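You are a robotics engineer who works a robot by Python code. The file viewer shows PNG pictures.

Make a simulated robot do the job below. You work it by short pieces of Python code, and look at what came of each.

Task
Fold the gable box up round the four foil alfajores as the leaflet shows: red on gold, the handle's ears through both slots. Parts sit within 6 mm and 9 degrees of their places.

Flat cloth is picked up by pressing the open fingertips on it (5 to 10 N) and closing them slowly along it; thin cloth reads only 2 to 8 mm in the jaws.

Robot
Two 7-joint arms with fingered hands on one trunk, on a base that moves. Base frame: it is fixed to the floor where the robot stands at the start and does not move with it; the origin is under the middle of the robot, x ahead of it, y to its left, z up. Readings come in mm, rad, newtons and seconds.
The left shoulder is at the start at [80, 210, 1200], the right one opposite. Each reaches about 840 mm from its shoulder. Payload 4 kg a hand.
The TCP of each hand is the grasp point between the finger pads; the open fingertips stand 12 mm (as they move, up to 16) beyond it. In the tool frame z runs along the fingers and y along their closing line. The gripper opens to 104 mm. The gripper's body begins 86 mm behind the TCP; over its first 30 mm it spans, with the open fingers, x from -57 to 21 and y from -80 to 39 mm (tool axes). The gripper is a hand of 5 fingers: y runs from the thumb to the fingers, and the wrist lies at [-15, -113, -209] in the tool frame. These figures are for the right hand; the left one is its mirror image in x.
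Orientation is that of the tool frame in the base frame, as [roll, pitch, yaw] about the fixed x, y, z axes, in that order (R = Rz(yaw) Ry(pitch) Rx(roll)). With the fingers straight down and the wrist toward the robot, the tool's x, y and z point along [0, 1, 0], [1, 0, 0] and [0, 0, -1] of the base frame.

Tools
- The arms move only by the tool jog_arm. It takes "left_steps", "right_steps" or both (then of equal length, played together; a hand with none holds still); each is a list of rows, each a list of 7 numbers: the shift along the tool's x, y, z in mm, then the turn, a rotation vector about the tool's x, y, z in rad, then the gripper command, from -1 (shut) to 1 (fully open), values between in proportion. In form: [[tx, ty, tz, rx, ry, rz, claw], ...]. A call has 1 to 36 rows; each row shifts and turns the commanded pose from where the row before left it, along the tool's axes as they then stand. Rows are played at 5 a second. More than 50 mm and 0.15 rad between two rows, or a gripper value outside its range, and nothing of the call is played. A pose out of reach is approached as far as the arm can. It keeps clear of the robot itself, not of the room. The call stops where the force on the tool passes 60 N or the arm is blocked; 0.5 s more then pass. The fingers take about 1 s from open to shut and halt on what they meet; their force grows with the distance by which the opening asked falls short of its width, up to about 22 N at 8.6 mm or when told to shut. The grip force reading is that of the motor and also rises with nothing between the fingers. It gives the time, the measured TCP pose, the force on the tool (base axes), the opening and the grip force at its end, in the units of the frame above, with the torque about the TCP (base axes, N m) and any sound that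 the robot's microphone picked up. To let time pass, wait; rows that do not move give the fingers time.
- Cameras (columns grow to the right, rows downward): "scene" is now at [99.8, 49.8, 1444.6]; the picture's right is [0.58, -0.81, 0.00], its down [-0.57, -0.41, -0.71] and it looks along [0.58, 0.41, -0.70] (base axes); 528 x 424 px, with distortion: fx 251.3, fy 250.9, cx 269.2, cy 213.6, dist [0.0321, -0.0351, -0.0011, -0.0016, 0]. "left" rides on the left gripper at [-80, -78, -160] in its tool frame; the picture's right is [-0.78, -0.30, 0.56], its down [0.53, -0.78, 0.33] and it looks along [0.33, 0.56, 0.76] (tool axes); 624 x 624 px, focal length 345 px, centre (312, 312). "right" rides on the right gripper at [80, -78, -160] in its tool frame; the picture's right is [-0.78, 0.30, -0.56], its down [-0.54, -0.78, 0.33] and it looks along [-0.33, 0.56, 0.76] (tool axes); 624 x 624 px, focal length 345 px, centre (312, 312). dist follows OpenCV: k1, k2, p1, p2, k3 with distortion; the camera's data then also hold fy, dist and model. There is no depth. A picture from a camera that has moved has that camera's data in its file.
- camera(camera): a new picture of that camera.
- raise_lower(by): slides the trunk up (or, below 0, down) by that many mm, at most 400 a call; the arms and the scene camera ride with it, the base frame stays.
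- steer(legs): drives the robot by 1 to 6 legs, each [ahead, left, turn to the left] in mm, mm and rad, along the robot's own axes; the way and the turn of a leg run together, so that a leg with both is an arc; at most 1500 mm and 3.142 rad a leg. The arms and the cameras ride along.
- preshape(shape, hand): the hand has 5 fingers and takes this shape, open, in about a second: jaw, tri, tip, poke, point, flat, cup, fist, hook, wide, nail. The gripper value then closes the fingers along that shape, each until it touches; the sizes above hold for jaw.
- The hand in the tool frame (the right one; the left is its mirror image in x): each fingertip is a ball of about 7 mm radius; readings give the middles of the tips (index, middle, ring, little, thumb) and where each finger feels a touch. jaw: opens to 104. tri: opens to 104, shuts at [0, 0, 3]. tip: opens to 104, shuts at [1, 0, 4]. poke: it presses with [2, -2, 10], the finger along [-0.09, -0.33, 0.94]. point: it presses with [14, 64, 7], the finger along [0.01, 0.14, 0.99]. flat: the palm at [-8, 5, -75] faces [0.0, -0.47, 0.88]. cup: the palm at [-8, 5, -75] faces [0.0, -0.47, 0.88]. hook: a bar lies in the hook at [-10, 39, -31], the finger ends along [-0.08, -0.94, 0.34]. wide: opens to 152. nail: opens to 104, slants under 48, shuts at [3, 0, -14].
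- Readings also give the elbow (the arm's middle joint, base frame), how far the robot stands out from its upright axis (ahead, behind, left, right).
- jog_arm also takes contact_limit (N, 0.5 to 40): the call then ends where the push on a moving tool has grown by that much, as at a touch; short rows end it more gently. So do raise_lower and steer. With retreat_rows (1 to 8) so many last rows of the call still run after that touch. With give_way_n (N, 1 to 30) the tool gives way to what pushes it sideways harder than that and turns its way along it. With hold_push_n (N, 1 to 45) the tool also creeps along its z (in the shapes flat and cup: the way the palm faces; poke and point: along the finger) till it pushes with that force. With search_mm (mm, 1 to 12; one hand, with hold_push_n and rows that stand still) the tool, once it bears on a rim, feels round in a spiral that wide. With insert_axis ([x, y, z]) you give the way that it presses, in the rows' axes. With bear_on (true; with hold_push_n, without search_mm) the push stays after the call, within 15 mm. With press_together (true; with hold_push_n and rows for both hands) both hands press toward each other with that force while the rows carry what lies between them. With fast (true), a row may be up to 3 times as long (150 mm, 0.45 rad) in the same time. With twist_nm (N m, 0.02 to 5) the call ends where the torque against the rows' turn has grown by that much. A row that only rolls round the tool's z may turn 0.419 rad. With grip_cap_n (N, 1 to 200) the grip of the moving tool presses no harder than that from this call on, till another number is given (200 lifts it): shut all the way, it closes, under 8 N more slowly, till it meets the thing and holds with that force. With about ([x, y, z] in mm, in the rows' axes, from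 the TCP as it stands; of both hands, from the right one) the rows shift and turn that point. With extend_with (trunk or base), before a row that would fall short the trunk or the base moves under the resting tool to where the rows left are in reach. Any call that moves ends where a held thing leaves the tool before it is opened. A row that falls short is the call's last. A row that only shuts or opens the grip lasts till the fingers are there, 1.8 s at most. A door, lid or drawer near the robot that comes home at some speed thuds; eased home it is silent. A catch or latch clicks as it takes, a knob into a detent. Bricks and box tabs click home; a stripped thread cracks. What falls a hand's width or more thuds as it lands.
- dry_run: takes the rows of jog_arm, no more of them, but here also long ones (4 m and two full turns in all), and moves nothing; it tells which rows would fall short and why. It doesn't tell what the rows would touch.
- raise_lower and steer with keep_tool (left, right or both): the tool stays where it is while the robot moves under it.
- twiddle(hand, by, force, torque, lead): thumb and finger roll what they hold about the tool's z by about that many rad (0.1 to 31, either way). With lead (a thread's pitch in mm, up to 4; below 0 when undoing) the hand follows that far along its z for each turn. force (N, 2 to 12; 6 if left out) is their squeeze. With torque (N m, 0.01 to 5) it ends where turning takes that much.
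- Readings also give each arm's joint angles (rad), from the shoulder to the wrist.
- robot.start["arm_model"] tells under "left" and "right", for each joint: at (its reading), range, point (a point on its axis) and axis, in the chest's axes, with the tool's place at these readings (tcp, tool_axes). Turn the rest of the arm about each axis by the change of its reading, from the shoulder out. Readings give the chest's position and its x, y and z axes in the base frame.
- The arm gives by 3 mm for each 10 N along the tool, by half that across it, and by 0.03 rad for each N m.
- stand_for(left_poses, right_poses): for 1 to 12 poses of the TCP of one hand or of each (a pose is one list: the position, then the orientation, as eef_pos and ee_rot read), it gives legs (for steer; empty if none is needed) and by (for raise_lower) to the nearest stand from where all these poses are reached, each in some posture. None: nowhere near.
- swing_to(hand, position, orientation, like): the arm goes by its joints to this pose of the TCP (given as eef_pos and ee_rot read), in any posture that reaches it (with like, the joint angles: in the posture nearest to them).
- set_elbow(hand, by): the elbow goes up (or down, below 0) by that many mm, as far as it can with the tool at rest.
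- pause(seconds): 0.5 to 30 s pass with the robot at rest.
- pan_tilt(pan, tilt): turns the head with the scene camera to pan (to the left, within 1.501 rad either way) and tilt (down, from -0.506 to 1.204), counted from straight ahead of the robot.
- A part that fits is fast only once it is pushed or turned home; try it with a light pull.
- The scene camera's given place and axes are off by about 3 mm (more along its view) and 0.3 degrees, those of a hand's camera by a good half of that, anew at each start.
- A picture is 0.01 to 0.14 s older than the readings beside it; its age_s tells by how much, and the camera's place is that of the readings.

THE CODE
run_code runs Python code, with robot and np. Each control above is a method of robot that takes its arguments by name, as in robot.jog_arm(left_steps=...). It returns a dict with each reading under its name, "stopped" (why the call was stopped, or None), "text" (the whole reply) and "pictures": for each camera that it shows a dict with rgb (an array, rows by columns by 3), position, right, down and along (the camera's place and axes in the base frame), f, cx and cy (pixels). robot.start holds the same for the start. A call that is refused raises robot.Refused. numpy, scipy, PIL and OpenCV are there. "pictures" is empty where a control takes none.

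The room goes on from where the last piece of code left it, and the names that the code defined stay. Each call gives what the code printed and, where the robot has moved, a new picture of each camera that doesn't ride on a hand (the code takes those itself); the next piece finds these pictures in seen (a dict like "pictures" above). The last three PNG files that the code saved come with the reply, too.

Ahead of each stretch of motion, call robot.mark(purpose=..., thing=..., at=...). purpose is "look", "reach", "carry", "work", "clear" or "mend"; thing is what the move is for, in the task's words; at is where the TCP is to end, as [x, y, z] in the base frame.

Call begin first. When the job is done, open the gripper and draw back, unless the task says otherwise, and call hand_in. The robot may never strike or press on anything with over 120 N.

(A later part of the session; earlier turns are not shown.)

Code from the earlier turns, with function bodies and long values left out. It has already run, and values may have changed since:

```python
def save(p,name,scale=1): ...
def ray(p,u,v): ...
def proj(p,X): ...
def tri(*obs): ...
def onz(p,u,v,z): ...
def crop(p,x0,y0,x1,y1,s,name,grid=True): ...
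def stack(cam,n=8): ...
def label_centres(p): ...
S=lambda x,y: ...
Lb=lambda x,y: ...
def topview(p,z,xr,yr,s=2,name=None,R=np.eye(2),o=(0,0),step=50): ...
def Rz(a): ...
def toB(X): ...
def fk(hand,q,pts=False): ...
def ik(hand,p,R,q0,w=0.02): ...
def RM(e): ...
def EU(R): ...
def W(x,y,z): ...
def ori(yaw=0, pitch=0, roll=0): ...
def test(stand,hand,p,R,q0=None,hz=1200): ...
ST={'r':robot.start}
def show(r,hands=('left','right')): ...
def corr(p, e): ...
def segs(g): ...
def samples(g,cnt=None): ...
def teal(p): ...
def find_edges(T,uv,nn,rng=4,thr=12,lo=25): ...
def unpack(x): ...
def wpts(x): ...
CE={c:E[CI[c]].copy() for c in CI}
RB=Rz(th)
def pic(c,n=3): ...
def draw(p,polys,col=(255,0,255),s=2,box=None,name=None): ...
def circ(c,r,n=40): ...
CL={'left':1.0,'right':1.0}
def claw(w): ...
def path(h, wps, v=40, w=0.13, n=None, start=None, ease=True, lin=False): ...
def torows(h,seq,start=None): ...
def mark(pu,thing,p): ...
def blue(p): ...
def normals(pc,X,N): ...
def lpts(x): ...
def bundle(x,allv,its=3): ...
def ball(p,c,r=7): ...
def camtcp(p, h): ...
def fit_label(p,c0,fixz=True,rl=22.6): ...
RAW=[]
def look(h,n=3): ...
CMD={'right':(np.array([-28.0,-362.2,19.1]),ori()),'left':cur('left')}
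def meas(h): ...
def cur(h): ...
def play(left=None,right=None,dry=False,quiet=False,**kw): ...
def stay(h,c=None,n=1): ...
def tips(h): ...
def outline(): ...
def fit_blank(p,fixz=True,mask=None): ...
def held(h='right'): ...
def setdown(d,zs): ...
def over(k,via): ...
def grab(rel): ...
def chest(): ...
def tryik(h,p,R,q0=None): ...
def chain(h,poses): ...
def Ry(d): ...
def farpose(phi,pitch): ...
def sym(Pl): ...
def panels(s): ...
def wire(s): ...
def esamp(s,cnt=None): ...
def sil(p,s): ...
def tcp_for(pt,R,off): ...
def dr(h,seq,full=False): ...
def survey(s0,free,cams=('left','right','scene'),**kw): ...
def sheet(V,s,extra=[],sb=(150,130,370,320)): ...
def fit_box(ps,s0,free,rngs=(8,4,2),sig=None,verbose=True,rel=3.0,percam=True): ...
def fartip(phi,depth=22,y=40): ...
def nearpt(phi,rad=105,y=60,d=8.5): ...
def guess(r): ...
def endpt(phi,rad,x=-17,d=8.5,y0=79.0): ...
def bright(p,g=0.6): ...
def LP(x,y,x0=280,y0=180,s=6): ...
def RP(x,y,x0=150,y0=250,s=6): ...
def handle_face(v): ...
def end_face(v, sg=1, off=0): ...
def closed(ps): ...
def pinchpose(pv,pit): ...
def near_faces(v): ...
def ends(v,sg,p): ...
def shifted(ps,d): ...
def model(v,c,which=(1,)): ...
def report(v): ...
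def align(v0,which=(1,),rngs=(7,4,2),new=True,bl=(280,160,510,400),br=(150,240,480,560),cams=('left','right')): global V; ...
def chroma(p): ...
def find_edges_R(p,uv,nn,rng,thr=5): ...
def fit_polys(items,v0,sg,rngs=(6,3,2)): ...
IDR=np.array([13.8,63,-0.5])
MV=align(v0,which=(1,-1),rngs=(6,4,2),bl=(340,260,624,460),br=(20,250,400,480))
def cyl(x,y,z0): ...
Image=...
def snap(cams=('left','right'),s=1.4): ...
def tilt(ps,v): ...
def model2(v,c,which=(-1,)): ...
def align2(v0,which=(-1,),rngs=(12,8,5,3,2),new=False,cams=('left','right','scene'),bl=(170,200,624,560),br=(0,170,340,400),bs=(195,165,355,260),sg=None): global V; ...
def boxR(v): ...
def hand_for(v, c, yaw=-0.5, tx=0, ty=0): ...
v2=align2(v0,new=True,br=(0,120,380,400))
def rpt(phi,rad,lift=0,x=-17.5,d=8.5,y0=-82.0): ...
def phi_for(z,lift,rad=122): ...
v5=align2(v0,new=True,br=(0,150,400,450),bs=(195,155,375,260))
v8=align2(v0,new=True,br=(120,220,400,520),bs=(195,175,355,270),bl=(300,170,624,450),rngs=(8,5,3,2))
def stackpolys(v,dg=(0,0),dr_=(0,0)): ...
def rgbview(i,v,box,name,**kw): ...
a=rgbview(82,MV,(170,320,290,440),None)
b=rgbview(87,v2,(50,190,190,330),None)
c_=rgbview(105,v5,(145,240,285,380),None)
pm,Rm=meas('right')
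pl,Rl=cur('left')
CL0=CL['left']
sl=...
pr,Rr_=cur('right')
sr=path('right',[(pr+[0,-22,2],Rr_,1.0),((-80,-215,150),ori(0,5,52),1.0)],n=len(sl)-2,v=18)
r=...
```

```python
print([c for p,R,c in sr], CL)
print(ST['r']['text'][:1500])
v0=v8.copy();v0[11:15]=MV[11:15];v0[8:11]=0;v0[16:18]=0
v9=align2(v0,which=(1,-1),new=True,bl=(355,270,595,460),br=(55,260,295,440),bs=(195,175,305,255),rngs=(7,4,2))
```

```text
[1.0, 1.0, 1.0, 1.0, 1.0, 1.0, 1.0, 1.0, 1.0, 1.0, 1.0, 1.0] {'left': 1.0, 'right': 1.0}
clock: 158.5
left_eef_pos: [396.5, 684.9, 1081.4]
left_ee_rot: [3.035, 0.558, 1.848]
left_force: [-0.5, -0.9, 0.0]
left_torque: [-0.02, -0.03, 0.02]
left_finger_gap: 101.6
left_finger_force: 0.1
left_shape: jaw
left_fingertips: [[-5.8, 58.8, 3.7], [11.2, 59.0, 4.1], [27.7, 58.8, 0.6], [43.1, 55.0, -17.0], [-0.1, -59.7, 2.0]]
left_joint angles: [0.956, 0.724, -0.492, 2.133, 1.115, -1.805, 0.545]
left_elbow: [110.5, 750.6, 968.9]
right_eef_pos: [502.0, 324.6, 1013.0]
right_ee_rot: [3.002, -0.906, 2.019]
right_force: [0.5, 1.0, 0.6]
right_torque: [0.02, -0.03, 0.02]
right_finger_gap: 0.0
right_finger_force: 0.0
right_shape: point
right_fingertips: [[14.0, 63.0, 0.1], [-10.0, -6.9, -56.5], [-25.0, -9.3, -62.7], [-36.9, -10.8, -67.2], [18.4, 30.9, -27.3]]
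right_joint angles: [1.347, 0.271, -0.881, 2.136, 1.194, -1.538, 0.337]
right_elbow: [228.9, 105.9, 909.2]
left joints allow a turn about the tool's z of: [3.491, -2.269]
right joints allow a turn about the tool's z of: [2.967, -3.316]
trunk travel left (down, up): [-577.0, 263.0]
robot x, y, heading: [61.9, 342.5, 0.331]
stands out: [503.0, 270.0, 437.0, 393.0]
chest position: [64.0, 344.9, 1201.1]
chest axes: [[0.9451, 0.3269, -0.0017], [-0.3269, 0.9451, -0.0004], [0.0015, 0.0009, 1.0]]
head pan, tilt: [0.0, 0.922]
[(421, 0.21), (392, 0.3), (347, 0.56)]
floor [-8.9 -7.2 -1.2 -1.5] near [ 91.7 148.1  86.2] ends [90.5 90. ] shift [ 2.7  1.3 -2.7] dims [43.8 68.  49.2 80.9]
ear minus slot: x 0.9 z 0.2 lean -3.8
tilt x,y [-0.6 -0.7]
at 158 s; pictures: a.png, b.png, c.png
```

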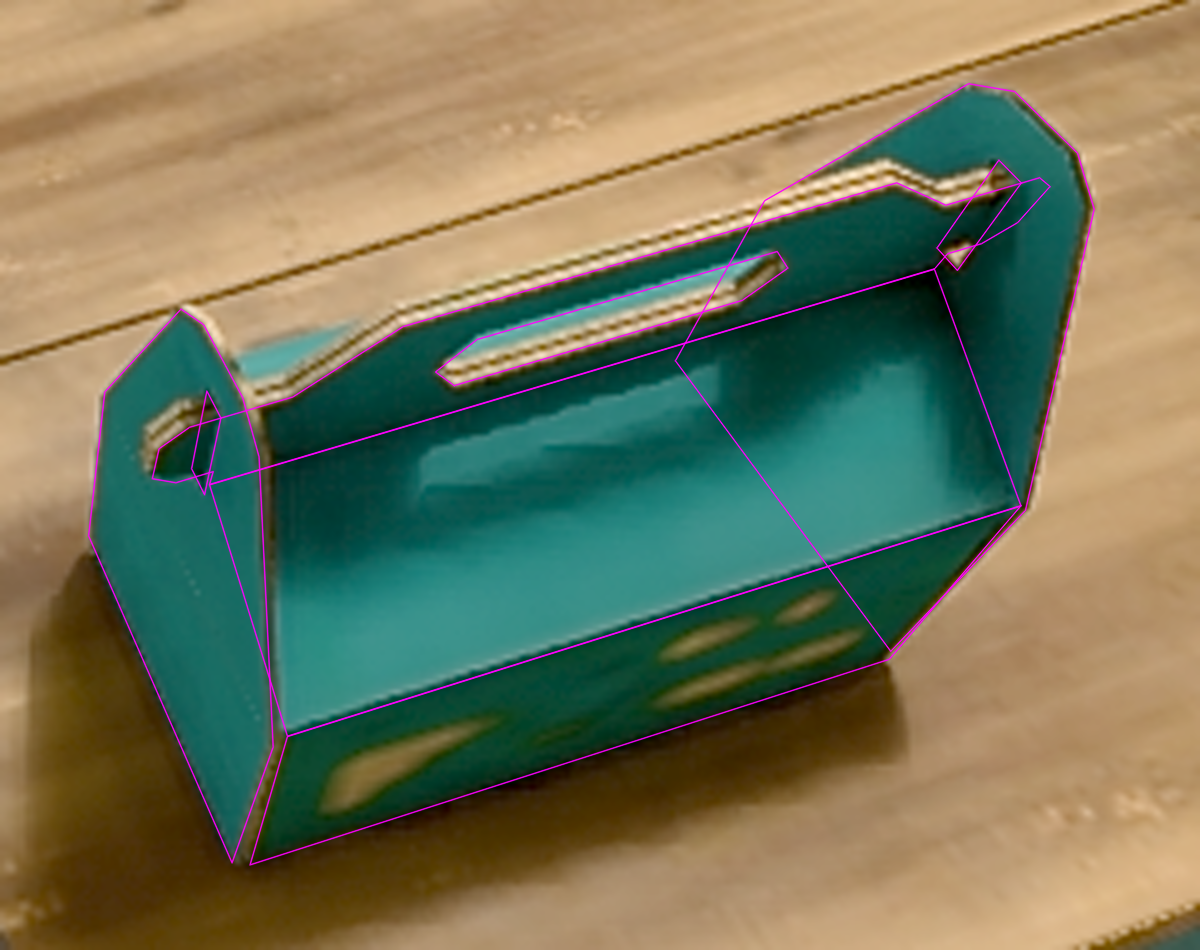

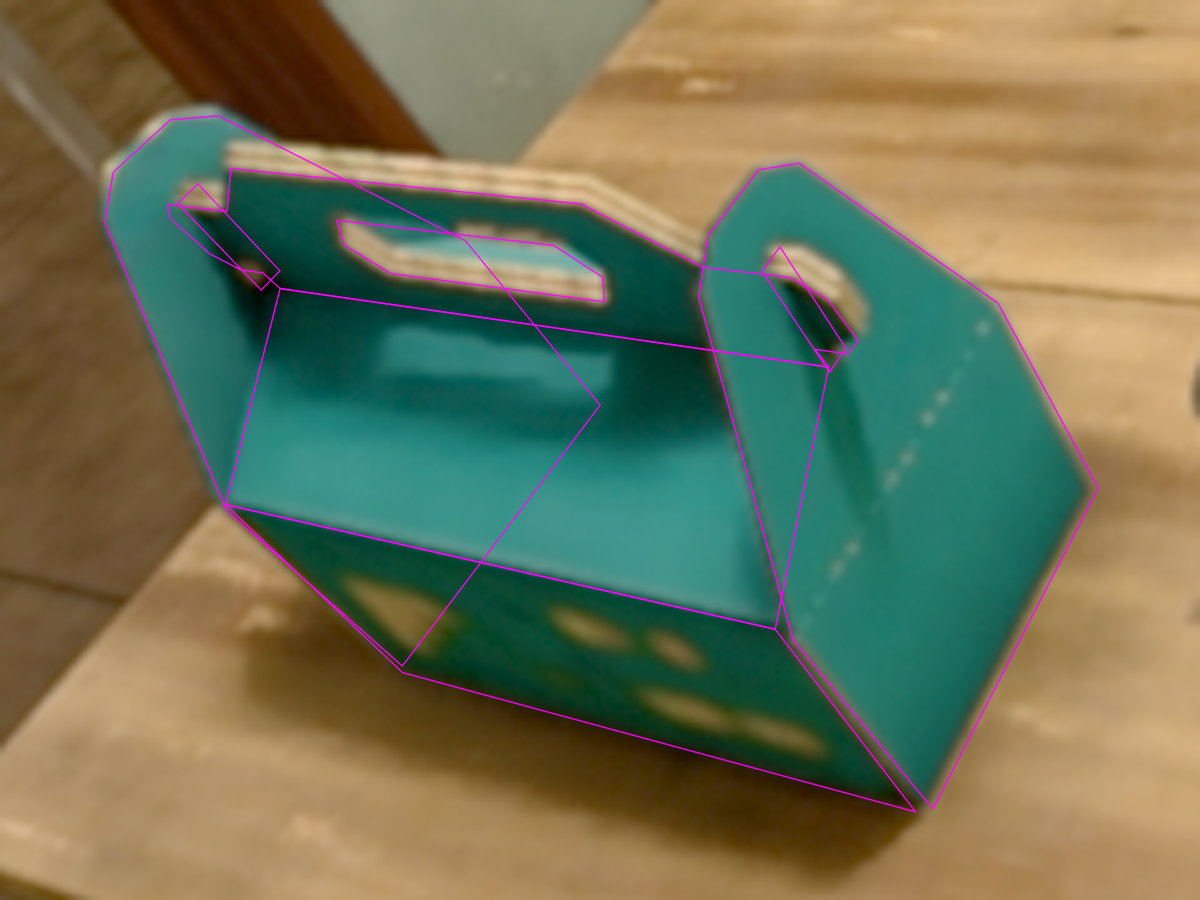

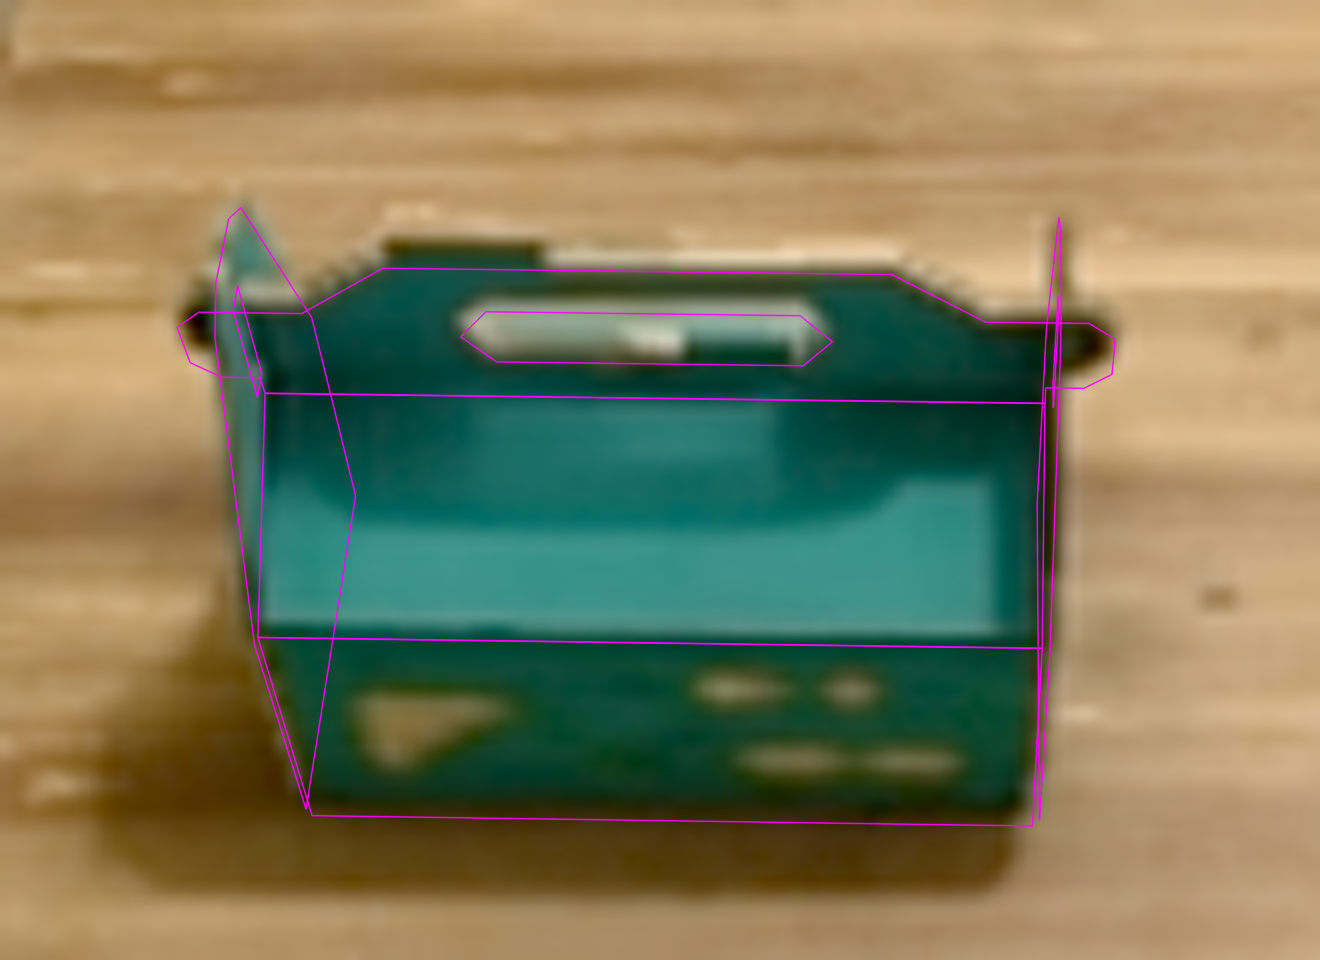

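```python
mark('clear','gable box',cur('right')[0])
r=robot.preshape(shape='jaw',hand='right');show(r)
print(tips('right').round(0))
snap(('scene','right'))
```

```text
t 159.4 stopped: None
  left B [-61.7 160.9 216.5] F [-0.  -0.1 -0.4] gap 101.6 gf 0.0 q [ 0.96  0.73 -0.49  2.13  1.11 -1.8   0.55]
  right B [ -79.2 -214.   148.1] F [-0.5  0.1  1.6] gap 95.8 gf 0.1 q [ 1.35  0.27 -0.88  2.13  1.19 -1.54  0.34]
[[ -22. -208.  156.]
 [ -23. -217.  143.]
 [ -28. -229.  129.]
 [ -27. -252.  128.]
 [-134. -211.  142.]]
at 160 s; pictures: scene, now_scene.png, now_right.png
```

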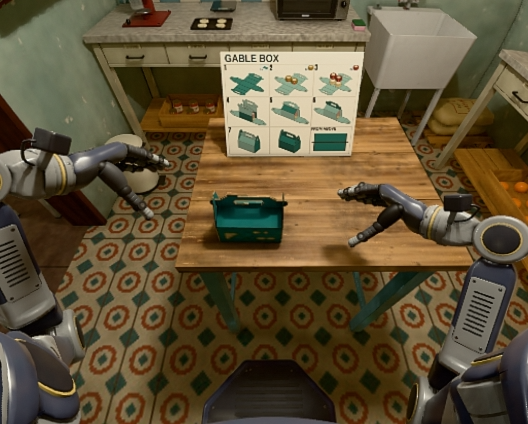

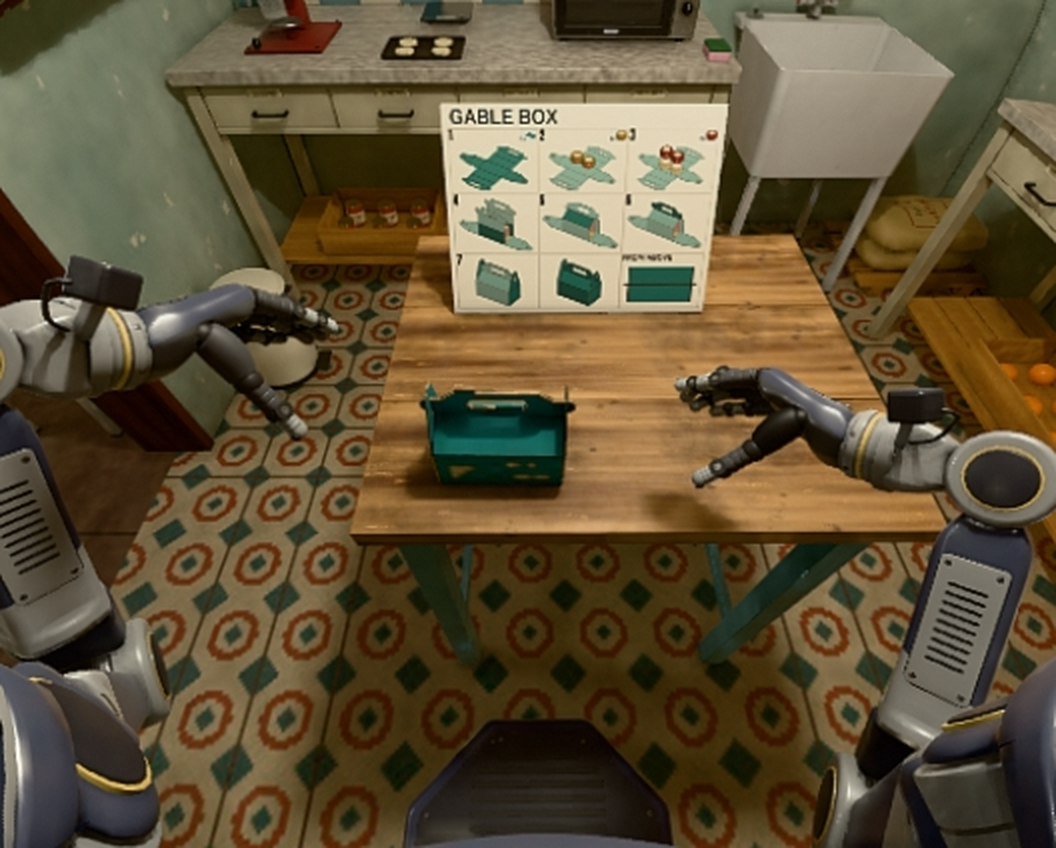

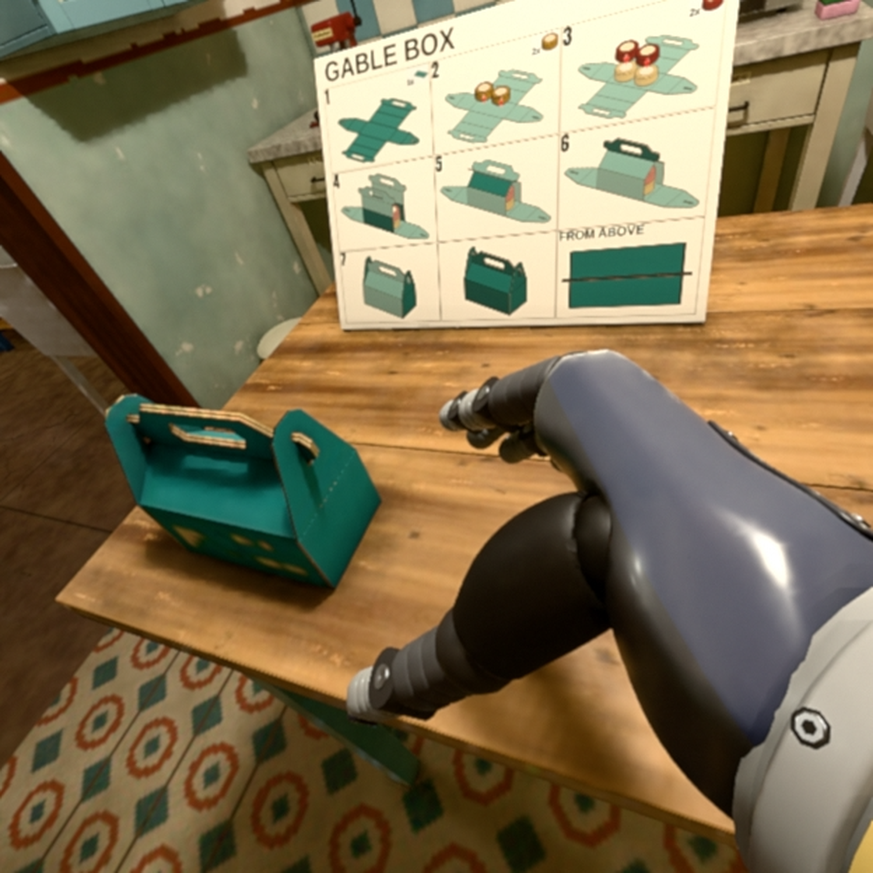

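Request:
hand_in()

```text
Handed in.
```

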